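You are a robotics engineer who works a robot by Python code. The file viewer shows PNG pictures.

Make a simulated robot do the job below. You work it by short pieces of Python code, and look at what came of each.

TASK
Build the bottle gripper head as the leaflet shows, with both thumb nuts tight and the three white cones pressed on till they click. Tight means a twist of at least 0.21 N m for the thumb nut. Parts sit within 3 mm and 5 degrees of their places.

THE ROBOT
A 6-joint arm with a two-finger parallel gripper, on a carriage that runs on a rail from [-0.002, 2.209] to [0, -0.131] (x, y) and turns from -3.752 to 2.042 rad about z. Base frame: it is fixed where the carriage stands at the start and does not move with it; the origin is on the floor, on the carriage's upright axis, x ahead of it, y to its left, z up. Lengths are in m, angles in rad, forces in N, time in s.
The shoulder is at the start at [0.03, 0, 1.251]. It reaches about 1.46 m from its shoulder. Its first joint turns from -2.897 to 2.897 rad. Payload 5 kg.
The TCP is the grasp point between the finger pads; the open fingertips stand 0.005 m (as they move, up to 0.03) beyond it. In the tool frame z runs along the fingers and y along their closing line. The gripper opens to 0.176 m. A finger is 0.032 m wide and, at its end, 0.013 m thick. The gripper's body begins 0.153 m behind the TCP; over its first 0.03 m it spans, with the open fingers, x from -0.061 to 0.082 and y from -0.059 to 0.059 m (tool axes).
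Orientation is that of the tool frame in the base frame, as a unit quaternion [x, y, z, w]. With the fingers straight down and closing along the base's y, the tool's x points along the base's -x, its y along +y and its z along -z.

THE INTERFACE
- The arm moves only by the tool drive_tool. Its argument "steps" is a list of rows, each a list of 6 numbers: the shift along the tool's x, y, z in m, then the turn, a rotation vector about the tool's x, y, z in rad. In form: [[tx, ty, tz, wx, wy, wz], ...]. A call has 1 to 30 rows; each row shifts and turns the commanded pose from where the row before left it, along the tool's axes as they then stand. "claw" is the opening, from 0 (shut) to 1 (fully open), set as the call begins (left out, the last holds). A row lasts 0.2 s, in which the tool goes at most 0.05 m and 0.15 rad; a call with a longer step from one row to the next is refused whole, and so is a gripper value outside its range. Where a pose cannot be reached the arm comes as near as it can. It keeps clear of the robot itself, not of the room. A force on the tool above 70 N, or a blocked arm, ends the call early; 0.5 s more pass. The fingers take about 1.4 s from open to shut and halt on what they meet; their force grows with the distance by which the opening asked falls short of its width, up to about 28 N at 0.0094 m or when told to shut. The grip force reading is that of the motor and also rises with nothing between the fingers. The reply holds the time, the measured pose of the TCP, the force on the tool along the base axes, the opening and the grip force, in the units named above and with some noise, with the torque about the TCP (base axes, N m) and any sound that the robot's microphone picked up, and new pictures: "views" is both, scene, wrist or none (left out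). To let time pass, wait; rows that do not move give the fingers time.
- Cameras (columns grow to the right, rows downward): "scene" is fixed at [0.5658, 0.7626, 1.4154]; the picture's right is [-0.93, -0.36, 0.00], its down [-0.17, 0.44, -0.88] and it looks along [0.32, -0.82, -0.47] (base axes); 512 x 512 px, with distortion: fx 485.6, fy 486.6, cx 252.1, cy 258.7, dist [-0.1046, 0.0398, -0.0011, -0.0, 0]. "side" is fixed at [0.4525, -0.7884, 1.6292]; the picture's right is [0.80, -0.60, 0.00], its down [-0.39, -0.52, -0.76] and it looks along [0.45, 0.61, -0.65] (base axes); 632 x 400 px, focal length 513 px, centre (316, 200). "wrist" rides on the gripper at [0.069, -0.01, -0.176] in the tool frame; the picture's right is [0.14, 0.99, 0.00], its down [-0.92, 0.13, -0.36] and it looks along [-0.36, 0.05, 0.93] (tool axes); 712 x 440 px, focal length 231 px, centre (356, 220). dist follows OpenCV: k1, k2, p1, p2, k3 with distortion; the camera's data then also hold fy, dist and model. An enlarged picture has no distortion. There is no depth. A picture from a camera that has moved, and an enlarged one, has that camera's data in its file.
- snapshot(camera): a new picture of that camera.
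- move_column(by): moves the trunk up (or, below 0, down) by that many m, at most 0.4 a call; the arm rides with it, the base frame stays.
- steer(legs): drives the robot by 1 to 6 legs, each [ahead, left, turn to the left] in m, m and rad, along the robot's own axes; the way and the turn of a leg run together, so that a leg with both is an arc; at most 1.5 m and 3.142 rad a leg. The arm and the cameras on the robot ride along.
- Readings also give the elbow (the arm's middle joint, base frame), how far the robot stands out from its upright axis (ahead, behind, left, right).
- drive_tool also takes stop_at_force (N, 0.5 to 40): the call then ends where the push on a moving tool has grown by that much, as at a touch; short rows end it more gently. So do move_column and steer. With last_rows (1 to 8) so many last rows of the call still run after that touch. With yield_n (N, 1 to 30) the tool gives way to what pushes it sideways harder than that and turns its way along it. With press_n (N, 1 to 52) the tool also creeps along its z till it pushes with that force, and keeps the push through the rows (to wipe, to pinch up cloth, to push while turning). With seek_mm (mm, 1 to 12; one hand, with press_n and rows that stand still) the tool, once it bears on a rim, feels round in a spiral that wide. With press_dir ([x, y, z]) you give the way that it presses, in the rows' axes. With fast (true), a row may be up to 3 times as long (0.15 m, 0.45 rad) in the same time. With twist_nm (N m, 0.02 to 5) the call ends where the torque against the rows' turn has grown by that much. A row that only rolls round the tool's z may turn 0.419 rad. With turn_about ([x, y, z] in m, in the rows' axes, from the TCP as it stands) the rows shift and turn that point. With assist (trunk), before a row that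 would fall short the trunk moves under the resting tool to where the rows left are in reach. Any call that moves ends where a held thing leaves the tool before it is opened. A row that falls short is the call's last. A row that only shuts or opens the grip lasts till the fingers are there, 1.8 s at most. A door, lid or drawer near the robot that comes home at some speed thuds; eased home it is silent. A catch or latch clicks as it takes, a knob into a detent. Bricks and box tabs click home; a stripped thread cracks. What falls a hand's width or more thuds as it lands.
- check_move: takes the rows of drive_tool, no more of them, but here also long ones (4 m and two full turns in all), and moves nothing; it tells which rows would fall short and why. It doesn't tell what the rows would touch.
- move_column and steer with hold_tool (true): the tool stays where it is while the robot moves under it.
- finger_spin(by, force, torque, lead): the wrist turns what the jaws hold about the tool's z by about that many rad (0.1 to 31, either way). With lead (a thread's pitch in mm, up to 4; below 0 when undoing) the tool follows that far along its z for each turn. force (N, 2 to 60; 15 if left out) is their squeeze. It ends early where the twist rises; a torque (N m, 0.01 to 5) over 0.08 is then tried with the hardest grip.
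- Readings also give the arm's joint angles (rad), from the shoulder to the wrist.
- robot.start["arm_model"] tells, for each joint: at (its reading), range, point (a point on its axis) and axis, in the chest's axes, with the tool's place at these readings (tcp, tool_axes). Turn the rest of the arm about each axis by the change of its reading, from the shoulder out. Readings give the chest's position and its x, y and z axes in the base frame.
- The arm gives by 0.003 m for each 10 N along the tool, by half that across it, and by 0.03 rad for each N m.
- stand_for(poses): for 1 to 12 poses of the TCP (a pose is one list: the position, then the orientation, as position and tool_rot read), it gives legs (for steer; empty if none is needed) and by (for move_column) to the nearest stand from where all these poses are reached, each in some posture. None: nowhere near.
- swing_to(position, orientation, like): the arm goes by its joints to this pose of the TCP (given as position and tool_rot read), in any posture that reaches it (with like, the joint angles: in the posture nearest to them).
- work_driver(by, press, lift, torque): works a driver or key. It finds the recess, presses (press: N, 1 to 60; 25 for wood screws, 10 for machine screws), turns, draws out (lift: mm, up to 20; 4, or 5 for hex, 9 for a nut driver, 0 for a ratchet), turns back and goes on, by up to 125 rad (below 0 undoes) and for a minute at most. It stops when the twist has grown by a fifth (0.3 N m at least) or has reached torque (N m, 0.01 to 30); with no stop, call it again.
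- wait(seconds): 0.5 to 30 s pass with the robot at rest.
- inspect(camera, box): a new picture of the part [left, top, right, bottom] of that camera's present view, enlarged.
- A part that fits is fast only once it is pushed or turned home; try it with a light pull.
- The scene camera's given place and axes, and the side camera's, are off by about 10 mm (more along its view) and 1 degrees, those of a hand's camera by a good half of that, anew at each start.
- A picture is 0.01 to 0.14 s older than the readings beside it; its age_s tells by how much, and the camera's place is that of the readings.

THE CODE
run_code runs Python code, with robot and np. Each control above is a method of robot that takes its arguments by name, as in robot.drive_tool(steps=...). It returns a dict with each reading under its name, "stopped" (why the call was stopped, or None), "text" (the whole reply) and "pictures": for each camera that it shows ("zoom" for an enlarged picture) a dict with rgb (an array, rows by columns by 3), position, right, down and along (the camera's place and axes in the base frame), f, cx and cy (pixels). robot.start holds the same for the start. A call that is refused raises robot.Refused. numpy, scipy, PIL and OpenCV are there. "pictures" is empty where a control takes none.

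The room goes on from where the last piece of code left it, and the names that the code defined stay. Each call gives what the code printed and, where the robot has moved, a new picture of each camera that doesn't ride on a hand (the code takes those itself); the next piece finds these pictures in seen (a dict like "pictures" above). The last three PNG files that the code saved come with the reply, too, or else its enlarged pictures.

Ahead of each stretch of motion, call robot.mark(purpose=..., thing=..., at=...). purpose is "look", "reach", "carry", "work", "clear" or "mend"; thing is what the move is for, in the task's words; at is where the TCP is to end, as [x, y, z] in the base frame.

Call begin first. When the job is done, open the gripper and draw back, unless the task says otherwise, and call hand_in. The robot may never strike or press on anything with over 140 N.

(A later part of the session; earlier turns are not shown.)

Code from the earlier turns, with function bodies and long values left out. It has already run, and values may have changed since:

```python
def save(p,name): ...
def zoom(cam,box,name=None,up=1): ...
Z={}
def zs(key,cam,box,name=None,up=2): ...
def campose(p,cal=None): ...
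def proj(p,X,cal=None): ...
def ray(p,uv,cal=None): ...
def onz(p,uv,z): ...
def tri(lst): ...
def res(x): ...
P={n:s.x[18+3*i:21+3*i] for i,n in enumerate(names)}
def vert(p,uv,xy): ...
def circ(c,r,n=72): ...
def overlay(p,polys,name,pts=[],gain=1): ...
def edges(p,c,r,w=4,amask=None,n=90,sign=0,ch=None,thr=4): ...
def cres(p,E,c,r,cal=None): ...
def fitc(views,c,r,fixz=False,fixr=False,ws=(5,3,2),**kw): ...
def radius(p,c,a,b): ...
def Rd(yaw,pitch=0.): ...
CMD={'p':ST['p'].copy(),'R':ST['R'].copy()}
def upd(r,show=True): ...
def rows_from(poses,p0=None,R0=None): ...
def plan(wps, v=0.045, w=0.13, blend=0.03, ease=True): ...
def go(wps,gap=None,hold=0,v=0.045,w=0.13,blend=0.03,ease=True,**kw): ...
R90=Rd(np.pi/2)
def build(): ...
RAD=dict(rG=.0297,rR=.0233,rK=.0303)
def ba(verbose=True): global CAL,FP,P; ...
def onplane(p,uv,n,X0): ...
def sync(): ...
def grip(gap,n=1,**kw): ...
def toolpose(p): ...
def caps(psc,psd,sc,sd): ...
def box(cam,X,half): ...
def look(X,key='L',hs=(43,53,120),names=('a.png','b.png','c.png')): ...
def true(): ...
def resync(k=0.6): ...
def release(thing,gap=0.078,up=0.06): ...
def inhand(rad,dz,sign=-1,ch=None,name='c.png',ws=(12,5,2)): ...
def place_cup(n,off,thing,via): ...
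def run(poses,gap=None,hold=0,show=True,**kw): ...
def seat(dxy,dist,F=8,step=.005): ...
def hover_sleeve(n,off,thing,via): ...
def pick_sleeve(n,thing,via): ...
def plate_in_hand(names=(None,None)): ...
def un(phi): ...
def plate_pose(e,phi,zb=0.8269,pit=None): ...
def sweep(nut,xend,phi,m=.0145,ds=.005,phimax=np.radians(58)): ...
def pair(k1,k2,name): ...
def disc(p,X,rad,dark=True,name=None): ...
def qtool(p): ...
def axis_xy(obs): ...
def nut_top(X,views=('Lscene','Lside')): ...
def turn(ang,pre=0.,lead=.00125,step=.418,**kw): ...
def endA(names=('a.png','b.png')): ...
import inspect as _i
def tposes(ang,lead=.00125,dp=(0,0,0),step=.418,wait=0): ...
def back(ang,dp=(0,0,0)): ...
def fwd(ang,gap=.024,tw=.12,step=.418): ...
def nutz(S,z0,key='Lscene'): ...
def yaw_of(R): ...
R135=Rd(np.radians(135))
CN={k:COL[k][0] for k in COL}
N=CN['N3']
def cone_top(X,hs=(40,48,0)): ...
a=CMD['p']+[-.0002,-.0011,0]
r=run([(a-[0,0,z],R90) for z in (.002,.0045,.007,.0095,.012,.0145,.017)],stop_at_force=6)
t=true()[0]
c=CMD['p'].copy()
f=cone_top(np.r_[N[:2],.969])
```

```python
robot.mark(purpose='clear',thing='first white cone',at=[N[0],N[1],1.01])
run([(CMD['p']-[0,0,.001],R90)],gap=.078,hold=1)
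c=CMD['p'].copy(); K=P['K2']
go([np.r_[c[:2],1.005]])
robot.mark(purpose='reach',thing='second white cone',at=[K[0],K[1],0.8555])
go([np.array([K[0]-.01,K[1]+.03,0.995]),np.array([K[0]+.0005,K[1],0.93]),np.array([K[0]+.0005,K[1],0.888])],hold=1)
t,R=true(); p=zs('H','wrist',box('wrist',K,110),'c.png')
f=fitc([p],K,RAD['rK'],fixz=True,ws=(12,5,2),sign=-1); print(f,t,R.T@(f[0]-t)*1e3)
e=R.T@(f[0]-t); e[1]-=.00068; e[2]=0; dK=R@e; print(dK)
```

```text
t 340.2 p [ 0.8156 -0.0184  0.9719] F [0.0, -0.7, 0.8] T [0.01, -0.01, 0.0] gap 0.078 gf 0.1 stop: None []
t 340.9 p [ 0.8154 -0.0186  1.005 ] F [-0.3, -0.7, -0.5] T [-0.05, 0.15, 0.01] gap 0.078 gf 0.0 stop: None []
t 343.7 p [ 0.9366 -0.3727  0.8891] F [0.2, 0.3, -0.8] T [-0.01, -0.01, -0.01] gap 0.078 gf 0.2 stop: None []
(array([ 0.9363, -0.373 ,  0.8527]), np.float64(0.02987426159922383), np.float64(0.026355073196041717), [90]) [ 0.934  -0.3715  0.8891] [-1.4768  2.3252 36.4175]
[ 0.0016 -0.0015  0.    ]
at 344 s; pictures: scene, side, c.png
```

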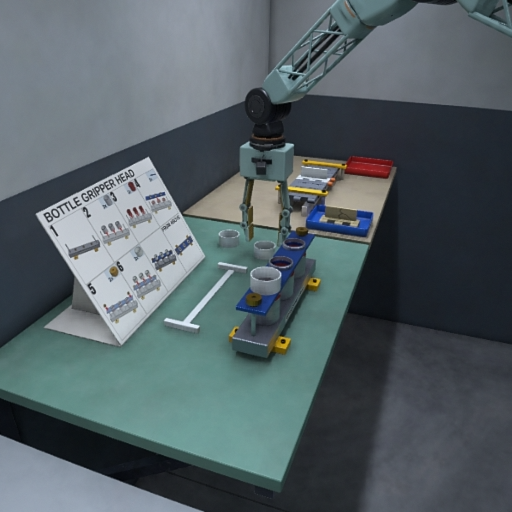

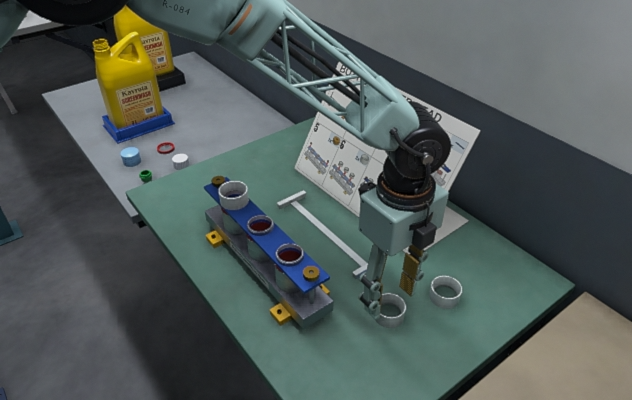

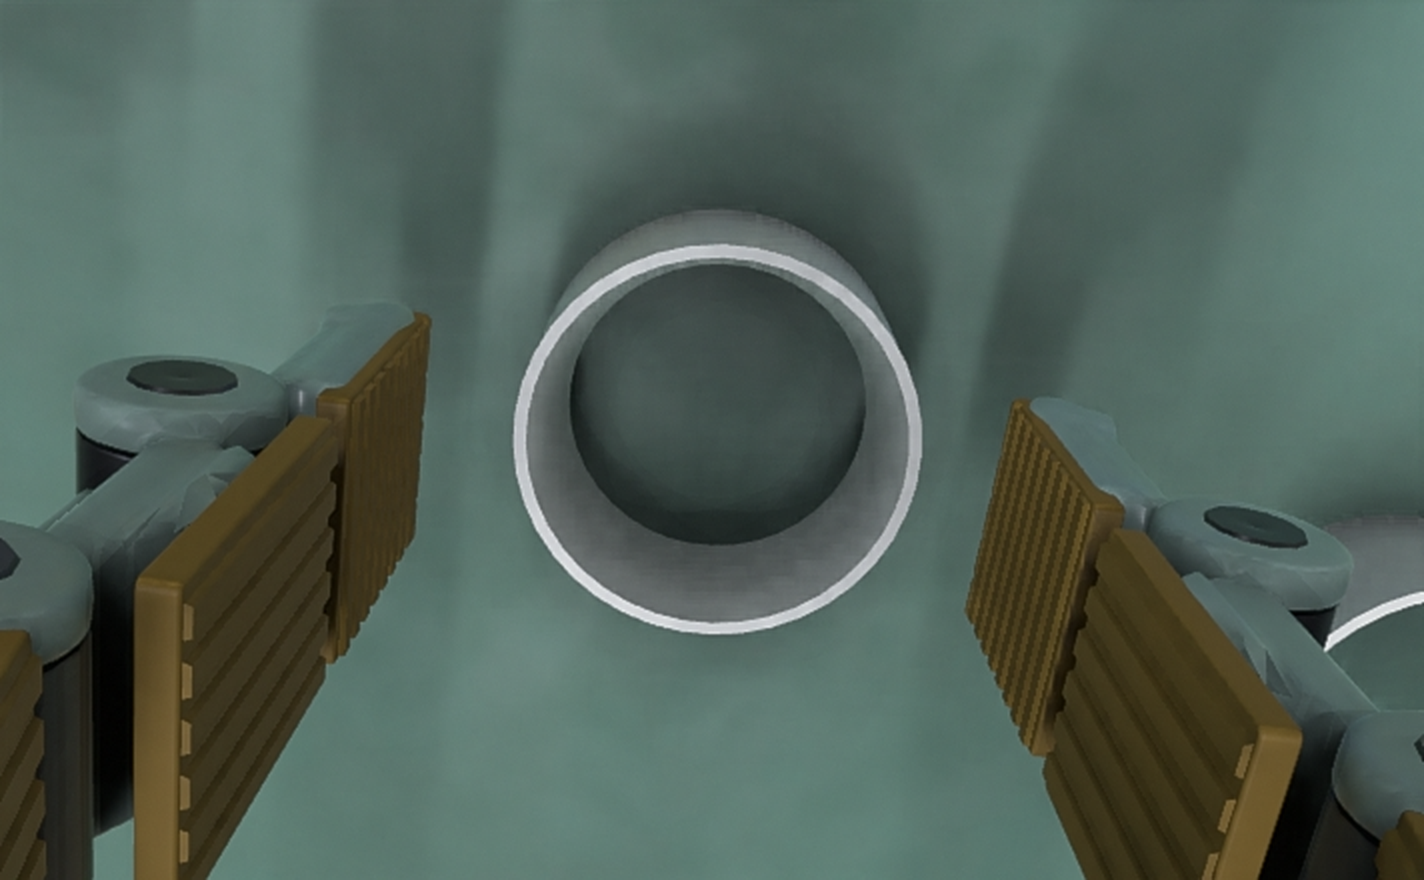

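```python
go([CMD['p']+[dK[0]-.0006,dK[1]+.0003,0.8550-0.888]],v=.025)
grip(0,3)
N=CN['N2']
robot.mark(purpose='carry',thing='second white cone',at=[N[0],N[1],0.970])
c=CMD['p'].copy()
ps=[(c+[0,0,.002],R90),(c+[0,0,.006],R90),(c+[0,0,.016],R90)]
CMD['p']=c+[0,0,.016]
ps+=plan([np.r_[c[:2],0.93],np.array([c[0]-.02,c[1]+.04,1.005]),np.array([N[0]+.0005,N[1]-.0005,1.005]),np.array([N[0]+.0005,N[1]-.0005,0.984])],blend=.025)
CMD['p']=c
run(ps,hold=2)
t=true()[0]; print(t)
f=cone_top(t-[0,0,.001]); print(f,(f[0]-N)*1e3)
d=inhand(RAD['rK'],-.003)
```

```text
t 344.6 p [ 0.9367 -0.3731  0.8577] F [0.3, 0.4, -0.1] T [-0.04, -0.07, 0.02] gap 0.078 gf 0.0 stop: None []
t 345.7 p [ 0.9362 -0.3734  0.8572] F [0.2, -1.2, 0.0] T [0.02, 0.04, -0.01] gap 0.0587 gf 27.2 stop: None ['mean force: [0.0, -0.03, -0.05]']
t 349.0 p [ 0.8144 -0.1201  0.985 ] F [-0.1, -0.2, 0.4] T [-0.01, -0.02, 0.02] gap 0.0587 gf 27.8 stop: None ['mean force: [0.61, 0.45, -0.98]']
[ 0.8125 -0.1189  0.9848]
(array([ 0.8132, -0.1173,  0.9819]), np.float64(0.02991353848944766), np.float64(0.12696963207434186), [52, 65]) [-1.569   1.5324 34.1008]
in hand (base axes) [ 0.75  0.23 -3.75] fit 0.035 [90] true [ 0.8125 -0.1189  0.9848]
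at 349 s; pictures: scene, side, a.png, b.png, c.png
```

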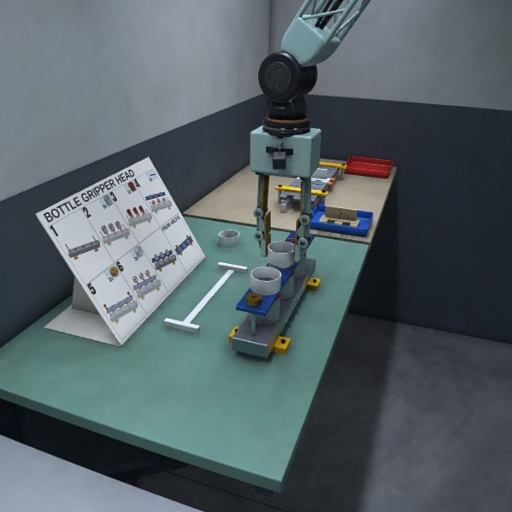

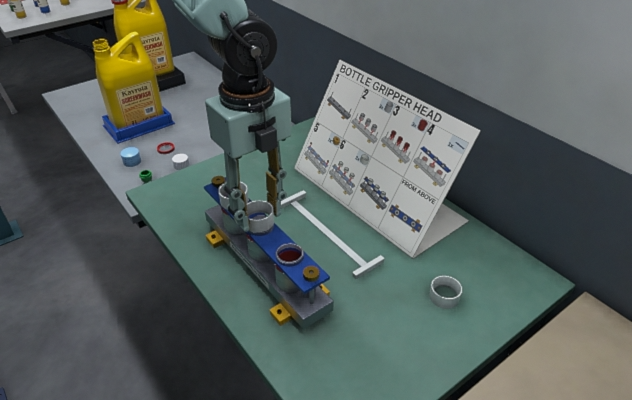

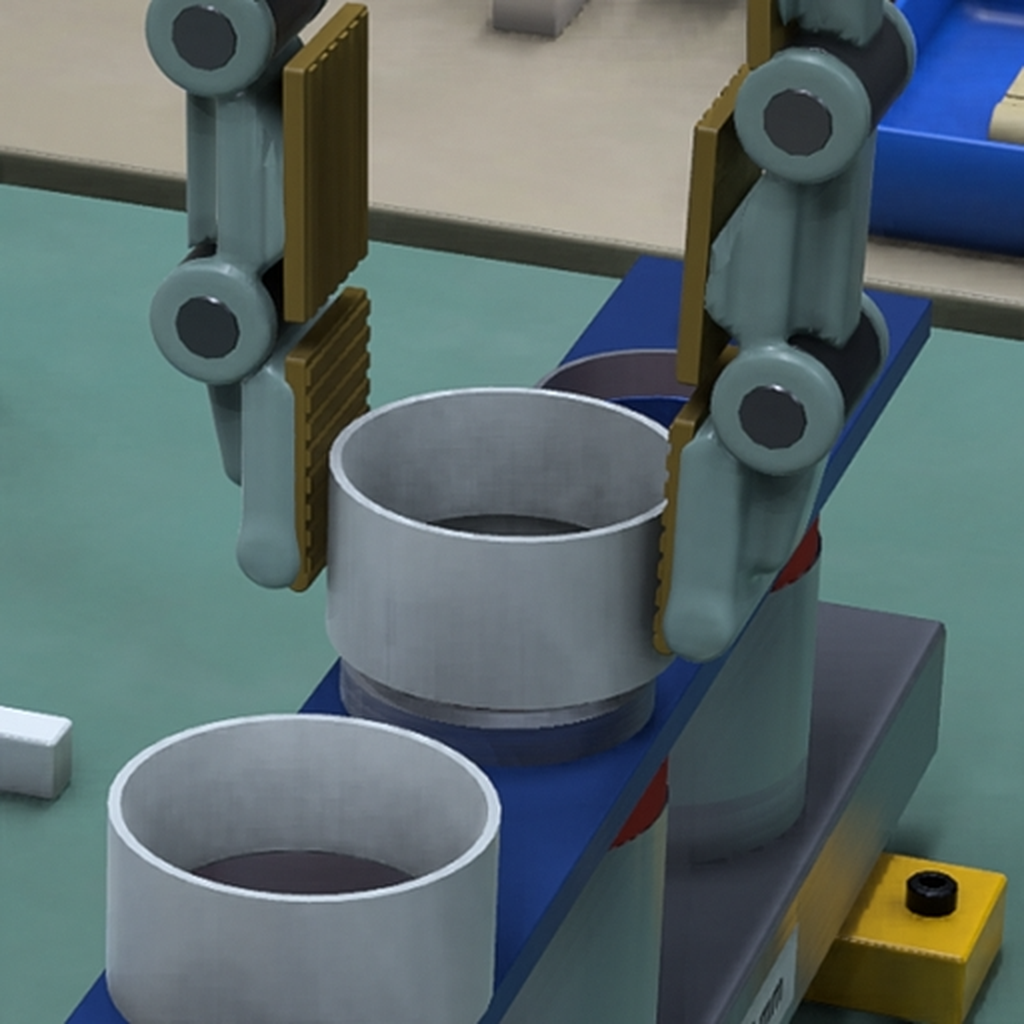

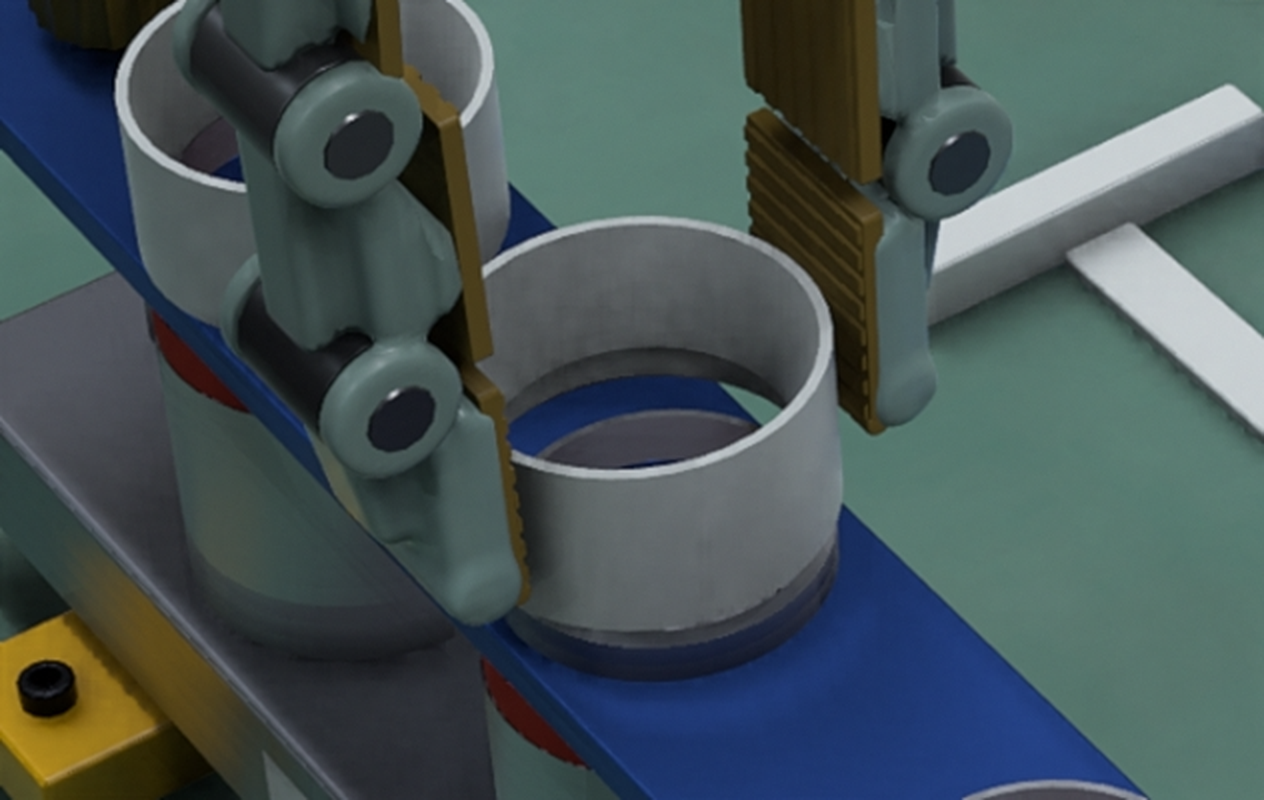

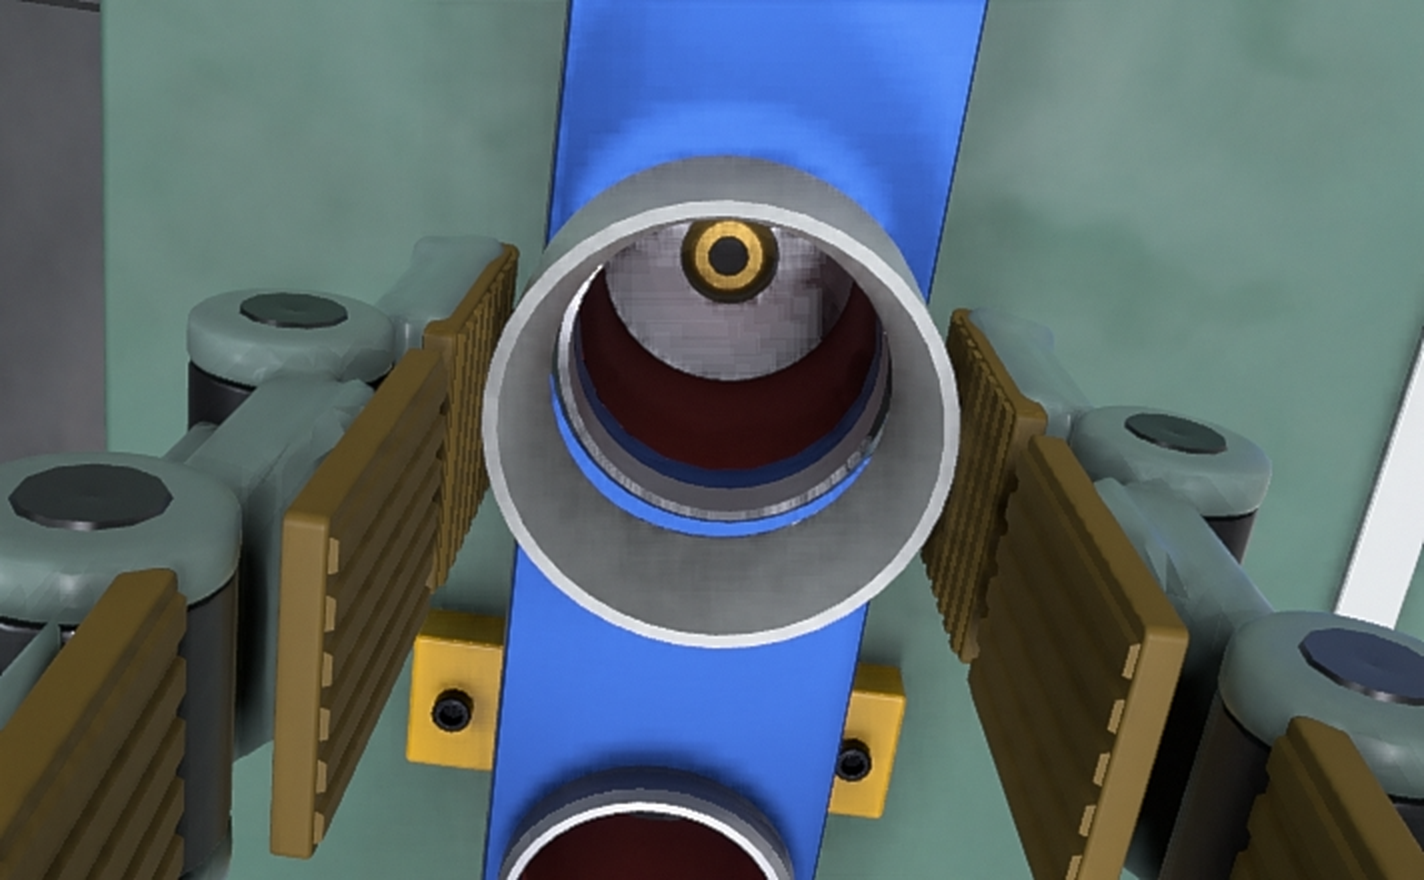

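```python
robot.mark(purpose='work',thing='second white cone',at=[N[0],N[1],0.971])
a=CMD['p']+[.0012,-.0014,0]
r=run([(a-[0,0,z],R90) for z in (.0015,.004,.0065,.009,.0115,.014,.0165,.019)],stop_at_force=9)
t=true()[0]; print(t,CMD['p'])
f=cone_top(np.r_[N[:2],.969]); print(f,(f[0]-N)*1e3)
```

```text
t 351.1 p [ 0.8158 -0.1207  0.9722] F [-2.9, -1.6, -2.3] T [-0.01, 0.07, 0.0] gap 0.0587 gf 27.2 stop: stopped in row 8: the force on the tool changed by as much as was asked; the commanded pose now lies on the row's line, as far along as the tool got ['heard: snap']
[ 0.8149 -0.1207  0.9712] [ 0.8164 -0.1207  0.965 ]
(array([ 0.8143, -0.119 ,  0.9691]), np.float64(0.029913536798187753), np.float64(0.1726532001605774), [62, 67]) [-0.4017 -0.217  21.2879]
at 351 s; pictures: scene, side, a.png, b.png
```

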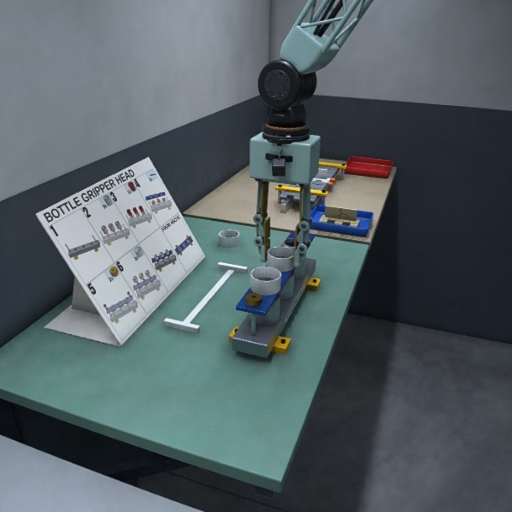

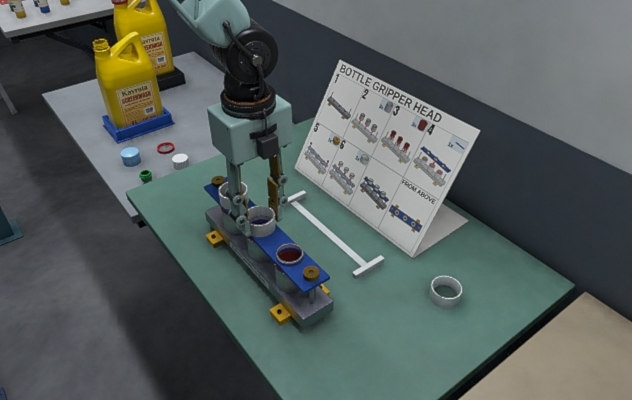

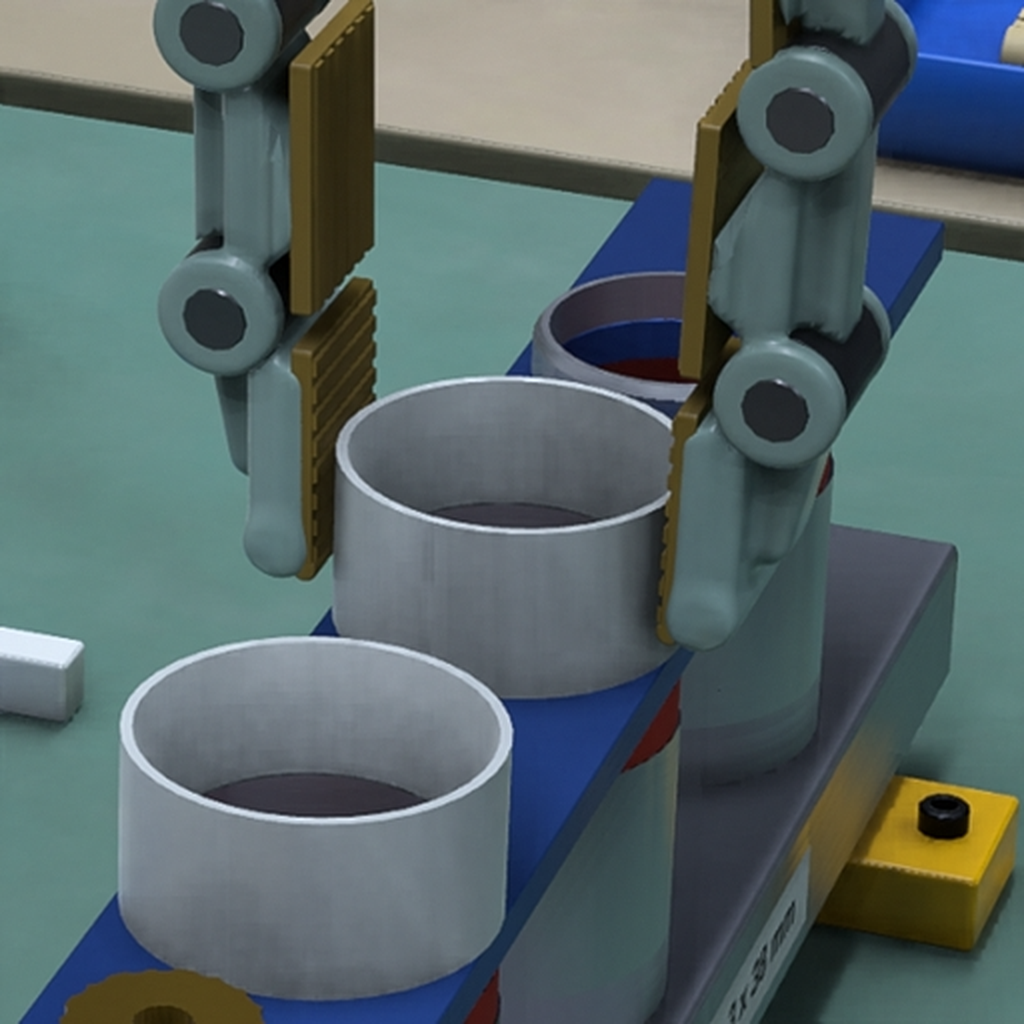

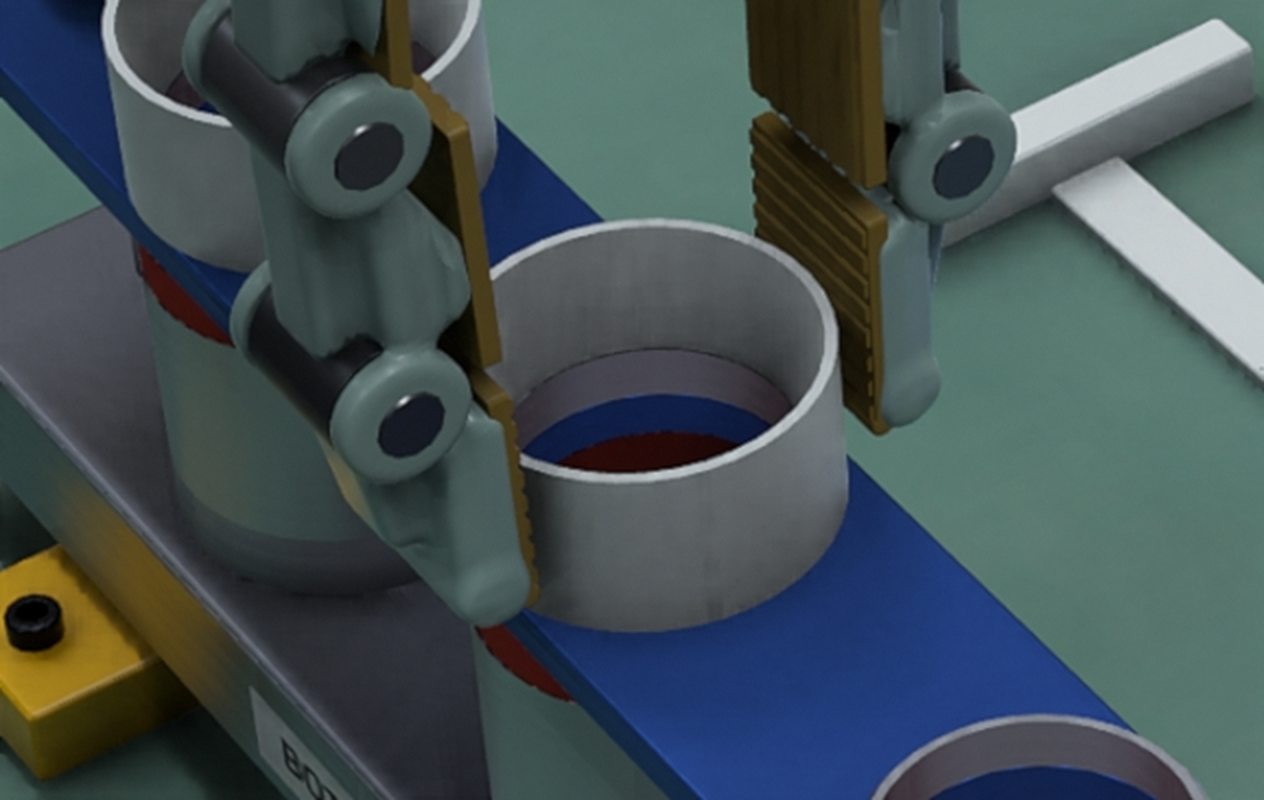

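```python
CMD['p'][2]=0.9722
c=CMD['p'].copy()
run([(c+[-.0004,0,-.0025],R90),(c+[-.0006,0,-.005],R90)],hold=2)
f=cone_top(np.r_[N[:2],.969]); print(f,(f[0]-N)*1e3)
run([(c+[-.0004,0,-.002],R90),(c+[0,0,.0006],R90)],hold=3)
f=cone_top(np.r_[N[:2],.969]); print(f,(f[0]-N)*1e3)
# leaflet clearance for the last cone
zs('lf','side',[400,150,560,330],'c.png');
```

```text
t 351.9 p [ 0.8158 -0.1207  0.9722] F [-4.8, -1.0, 9.6] T [-0.03, 0.11, 0.0] gap 0.0587 gf 27.5 stop: None ['mean force: [-4.92, -1.57, 9.85]']
(array([ 0.8143, -0.119 ,  0.969 ]), np.float64(0.029913536856393898), np.float64(0.17112395524033), [62, 67]) [-0.3979 -0.2106 21.279 ]
t 353.0 p [ 0.8158 -0.1207  0.9722] F [-3.0, -1.4, -5.4] T [-0.06, 0.03, 0.01] gap 0.0587 gf 27.5 stop: None ['mean force: [-3.55, -1.17, -4.35]']
(array([ 0.8143, -0.119 ,  0.9691]), np.float64(0.029913536894511258), np.float64(0.17159844003340405), [62, 67]) [-0.3959 -0.2177 21.2872]
at 353 s; pictures: scene, side, a.png, b.png, c.png
```

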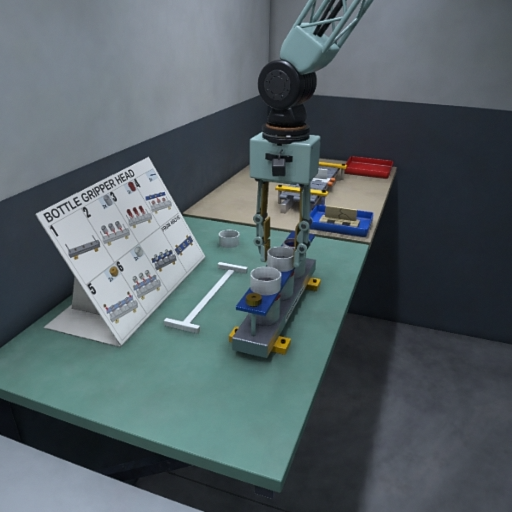

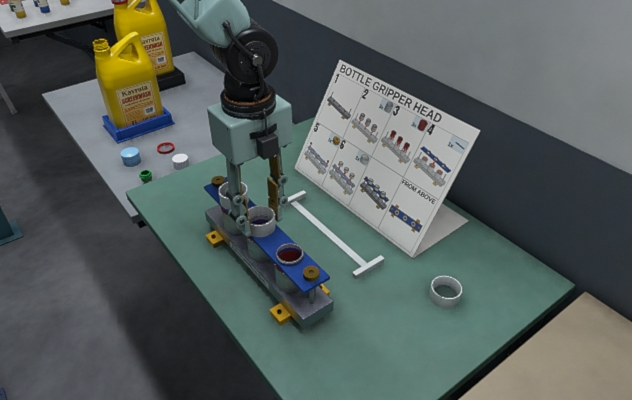

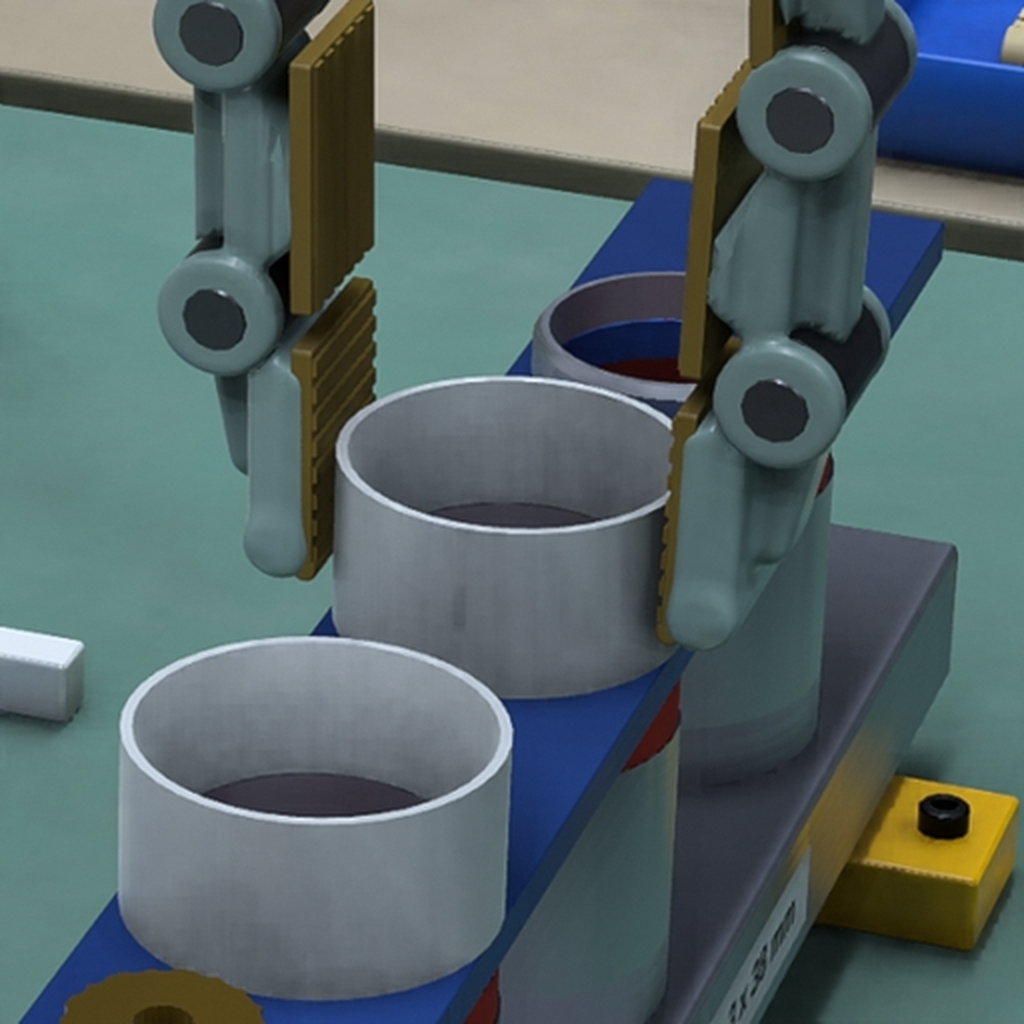

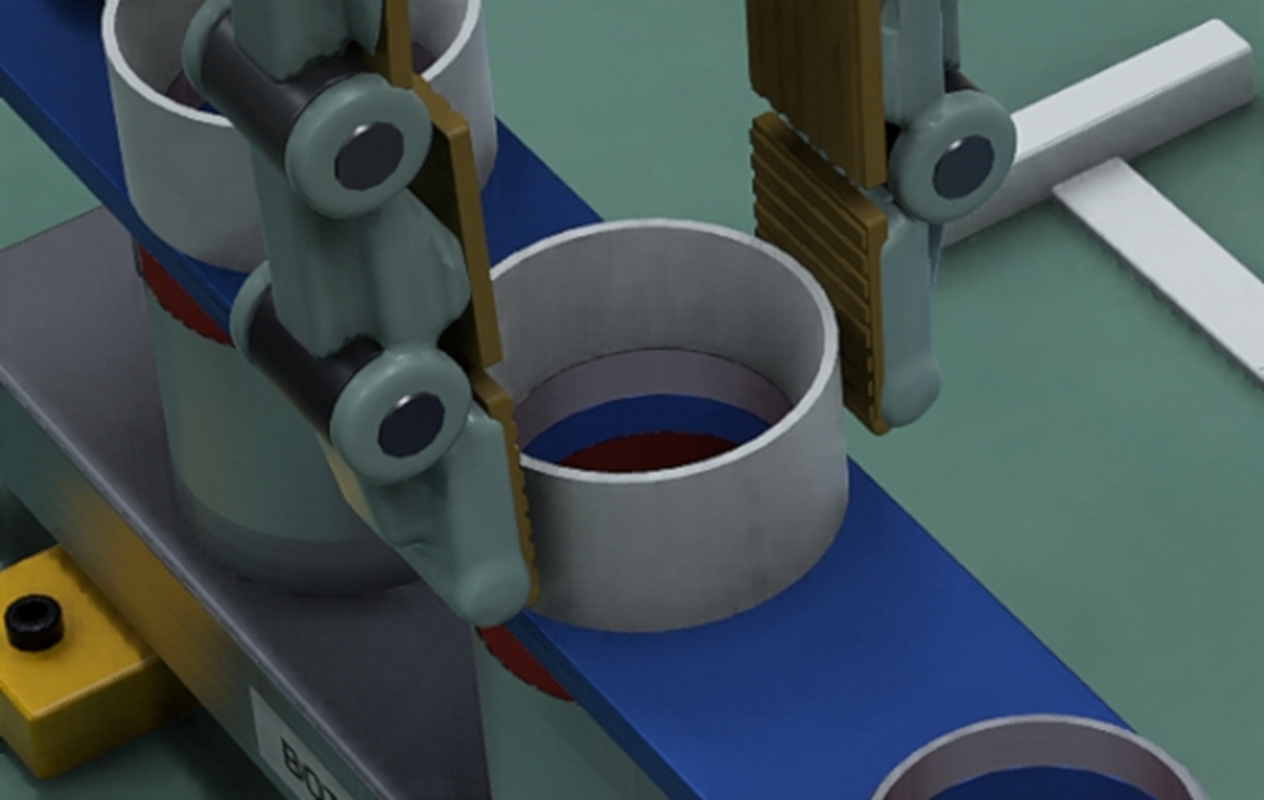

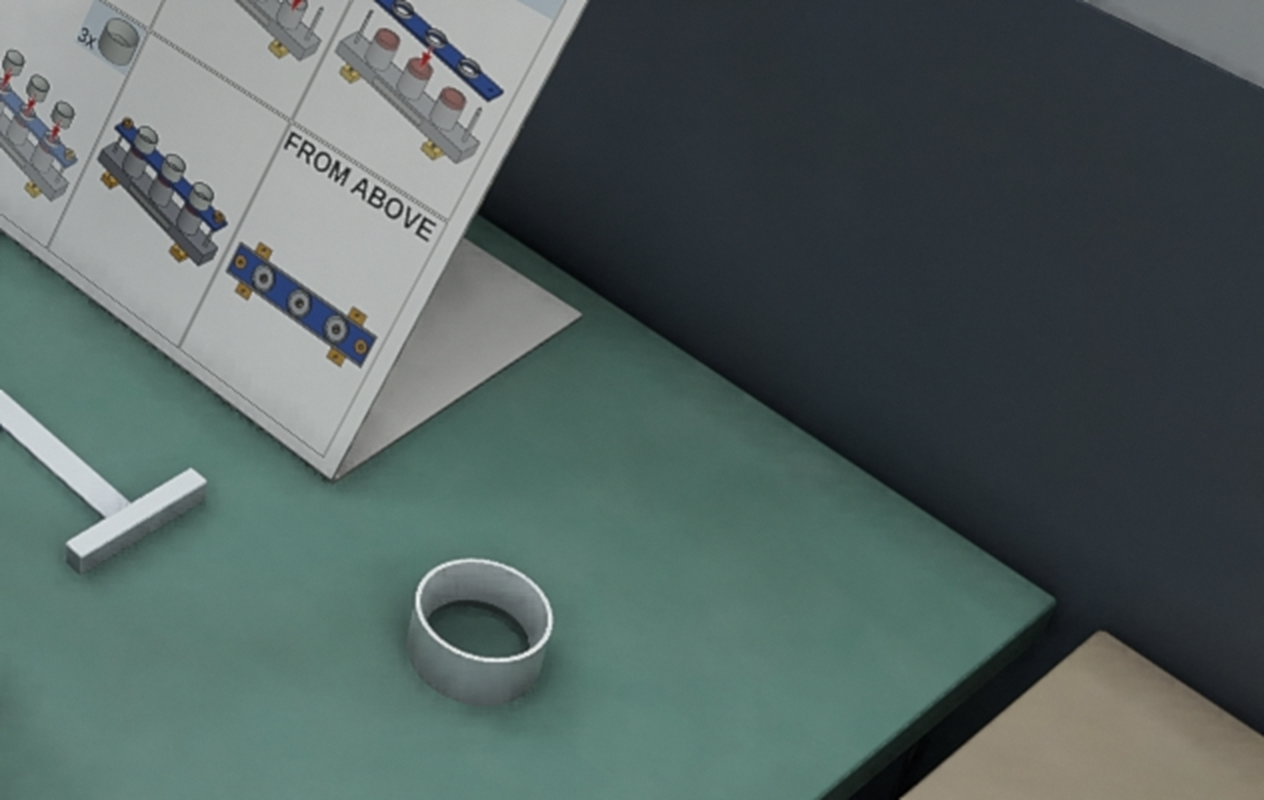

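```python
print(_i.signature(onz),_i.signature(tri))
b=onz(Z['lf'],(333,479),.8245); print('leaflet corner',b)
zs('lt1','side',[430,100,530,163],'a.png'); zs('lt2','scene',[120,130,180,190],'b.png')
K=P['K3']; c=CMD['p'].copy()
ps=plan([np.r_[c[:2],1.005],np.array([K[0]-.04,K[1]+.02,0.99]),np.array([K[0]+.001,K[1]-.0008,0.93]),np.array([K[0]+.001,K[1]-.0008,0.855])])
print(robot.check_move(steps=rows_from(ps))['text'])
```

```text
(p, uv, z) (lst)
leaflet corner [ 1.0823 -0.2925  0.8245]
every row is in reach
at 353 s; pictures: scene, side, a.png, b.png
```

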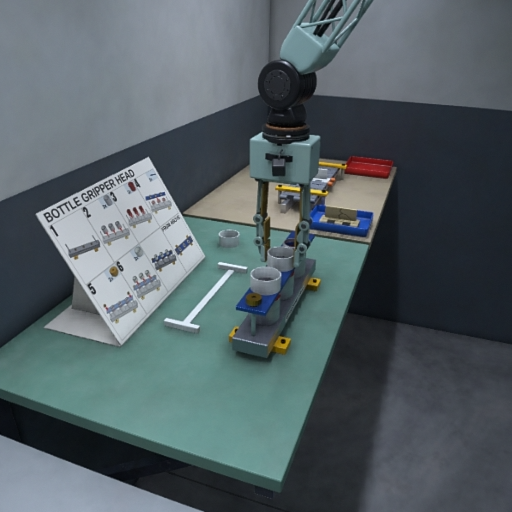

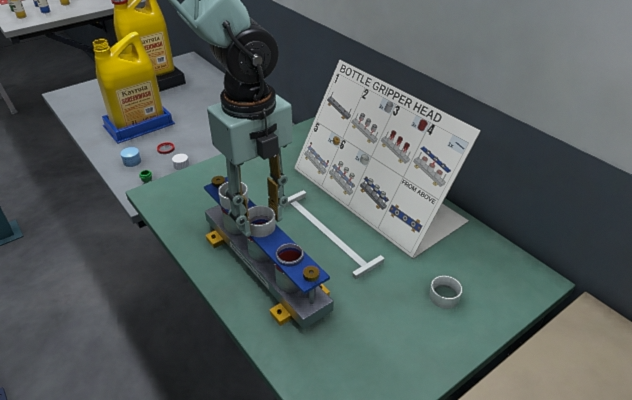

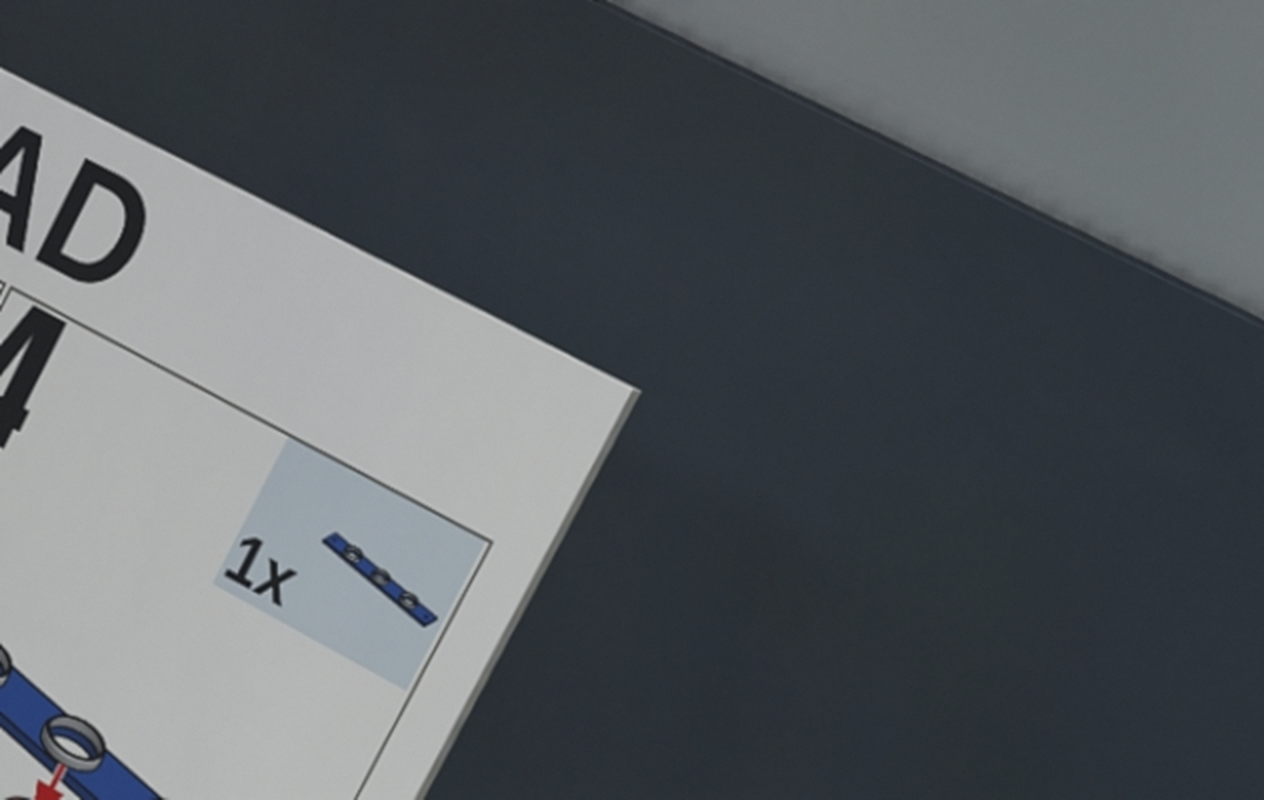

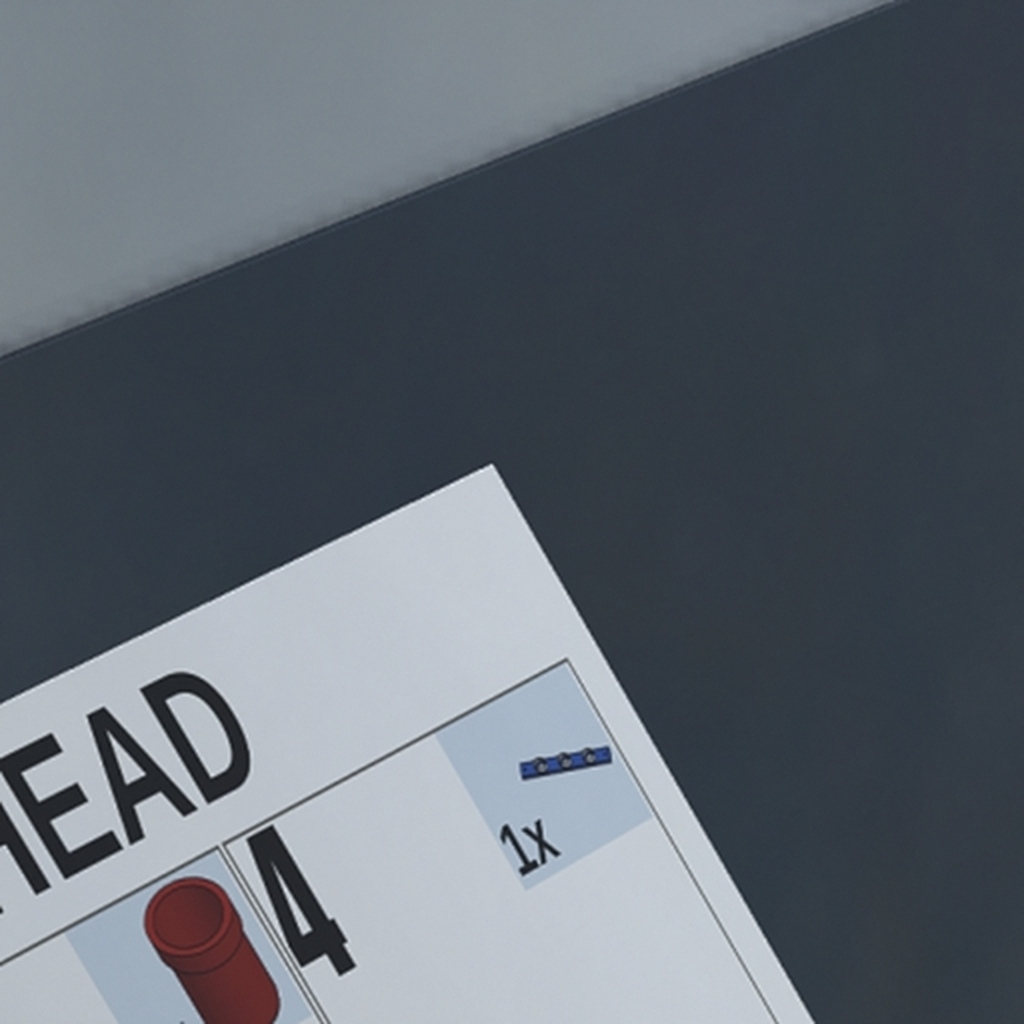

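```python
tc=tri([(Z['lt1'],(637,390)),(Z['lt2'],(492,464))]); print(tc)
tc=np.array(tc[0] if isinstance(tc,tuple) else tc)
xe=b[0]+(tc[0]-b[0])*(1.0-b[2])/(tc[2]-b[2]); print('leaflet edge x at z=1.0',xe)
assert xe>1.16
robot.mark(purpose='clear',thing='second white cone',at=[N[0],N[1],1.005])
run([(CMD['p']-[0,0,.0008],R90)],gap=.078,hold=1)
c=CMD['p'].copy()
go([np.r_[c[:2],1.005]])
robot.mark(purpose='reach',thing='third white cone',at=[K[0],K[1],0.8555])
go([np.array([K[0]-.04,K[1]+.02,0.99]),np.array([K[0]+.001,K[1]-.0008,0.93]),np.array([K[0]+.001,K[1]-.0008,0.887])],hold=1)
t,R=true(); p=zs('H','wrist',box('wrist',K,110),'c.png')
f=fitc([p],K,RAD['rK'],fixz=True,ws=(12,5,2),sign=-1); print(f,t,R.T@(f[0]-t)*1e3)
e=R.T@(f[0]-t); e[1]-=.00068; e[2]=0; dK=R@e; print(dK)
```

```text
[ 1.2284 -0.2914  1.0882]
leaflet edge x at z=1.0 1.179527312565237
t 354.4 p [ 0.8159 -0.1197  0.9721] F [0.1, -0.4, 0.5] T [-0.02, 0.0, 0.04] gap 0.0779 gf 0.0 stop: None []
t 355.8 p [ 0.8177 -0.121   1.0042] F [0.4, -0.8, 0.3] T [0.01, 0.04, -0.04] gap 0.0779 gf 0.0 stop: None []
t 359.5 p [ 1.0562 -0.4076  0.8883] F [0.3, 1.2, 0.9] T [0.03, 0.04, -0.01] gap 0.0779 gf 0.0 stop: None []
(array([ 1.0576, -0.4084,  0.8525]), np.float64(0.029813791202235932), np.float64(0.025330767639735255), [90]) [ 1.0561 -0.4086  0.8868] [ 0.2576  1.4994 34.295 ]
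[ 0.0008  0.0003 -0.    ]
at 360 s; pictures: scene, side, c.png
```

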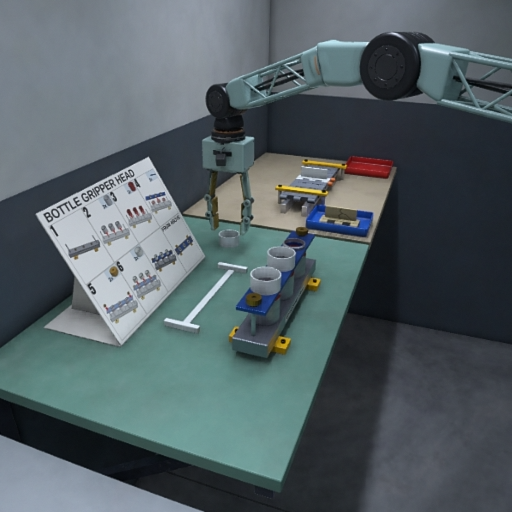

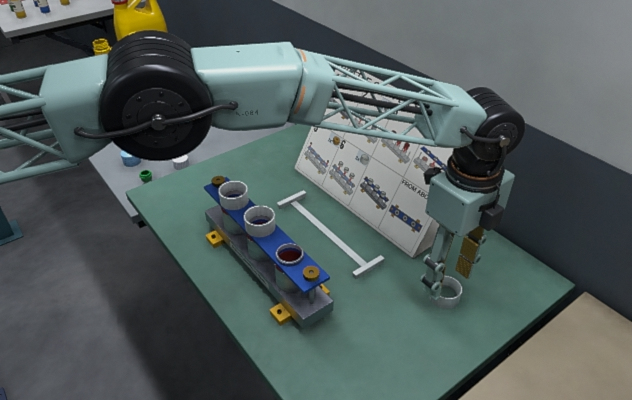

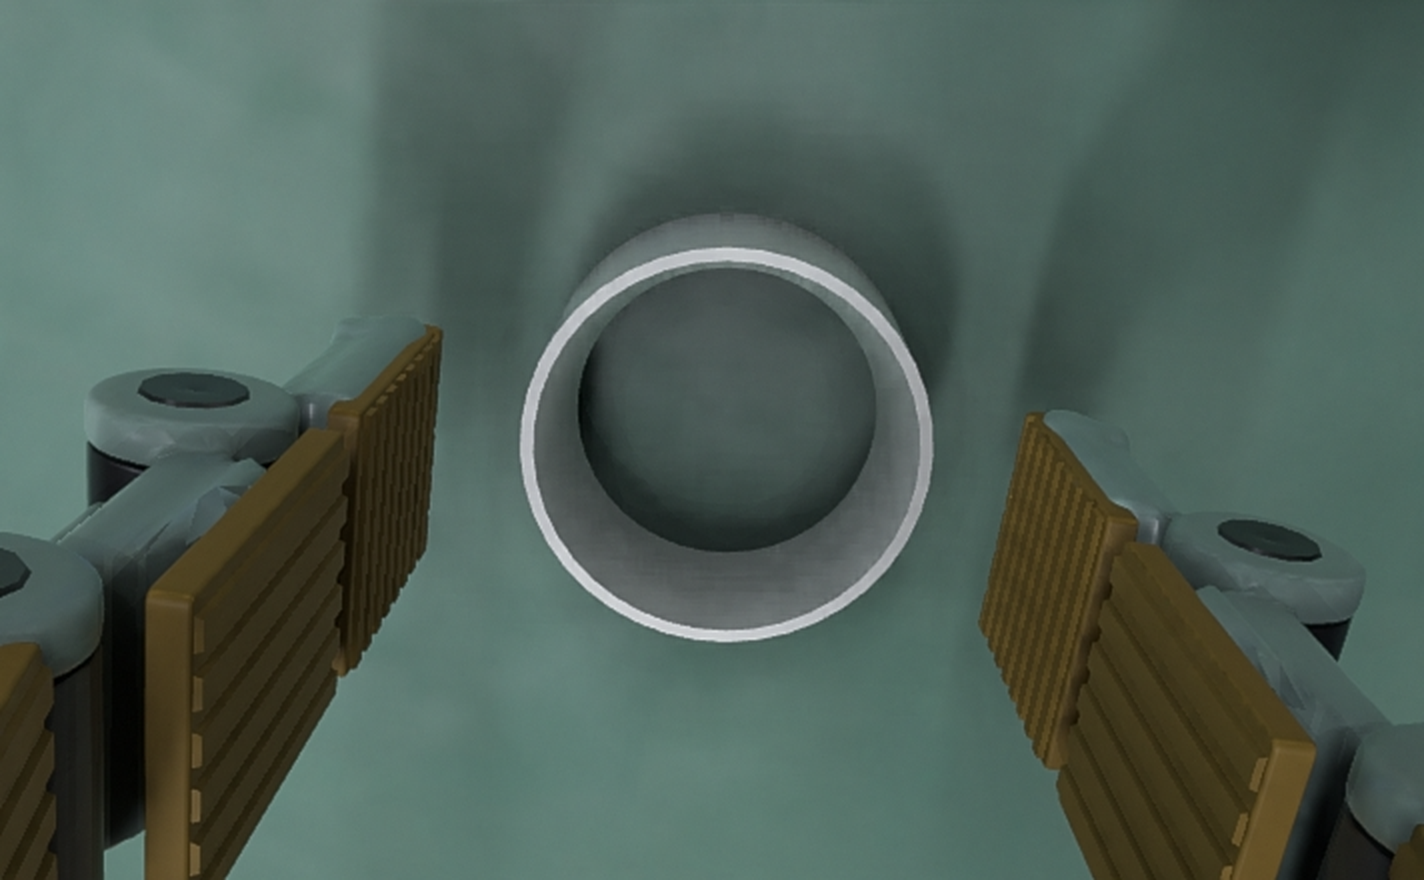

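```python
go([CMD['p']+[dK[0]-.0003,dK[1],0.8552-0.887]],v=.025)
grip(0,3)
N=CN['N1']
robot.mark(purpose='carry',thing='third white cone',at=[N[0],N[1],0.970])
c=CMD['p'].copy()
ps=[(c+[0,0,.002],R90),(c+[0,0,.006],R90),(c+[0,0,.016],R90)]
CMD['p']=c+[0,0,.016]
ps+=plan([np.r_[c[:2],0.90],np.array([0.93,-0.30,1.005]),np.array([N[0]+.001,N[1]-.001,1.005]),np.array([N[0]+.001,N[1]-.001,0.9835])],blend=.025)
CMD['p']=c
run(ps,hold=2)
t=true()[0]; print(t)
f=cone_top(t-[0,0,.002]); print(f,(f[0]-N)*1e3)
d=inhand(RAD['rK'],-.003)
```

```text
t 360.4 p [ 1.0548 -0.4081  0.8559] F [-0.5, 0.0, 0.0] T [0.0, -0.07, -0.01] gap 0.0779 gf 0.1 stop: None []
t 361.5 p [ 1.0552 -0.4081  0.8556] F [0.3, -0.2, -0.4] T [0.02, -0.06, 0.03] gap 0.0584 gf 27.4 stop: None ['mean force: [0.04, 0.15, 0.12]']
t 364.9 p [ 0.8155 -0.2204  0.9843] F [1.0, -0.2, 0.5] T [-0.04, -0.01, -0.01] gap 0.0584 gf 27.5 stop: None ['mean force: [0.24, -0.07, -0.28]']
[ 0.8147 -0.221   0.9833]
(array([ 0.814 , -0.2193,  0.9826]), np.float64(0.029913536795961423), np.float64(0.18548060439974381), [63, 64]) [-0.6574  0.8801 35.2461]
in hand (base axes) [ 0.68 -0.71 -1.68] fit 0.032 [90] true [ 0.8147 -0.221   0.9833]
at 365 s; pictures: scene, side, a.png, b.png, c.png
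```

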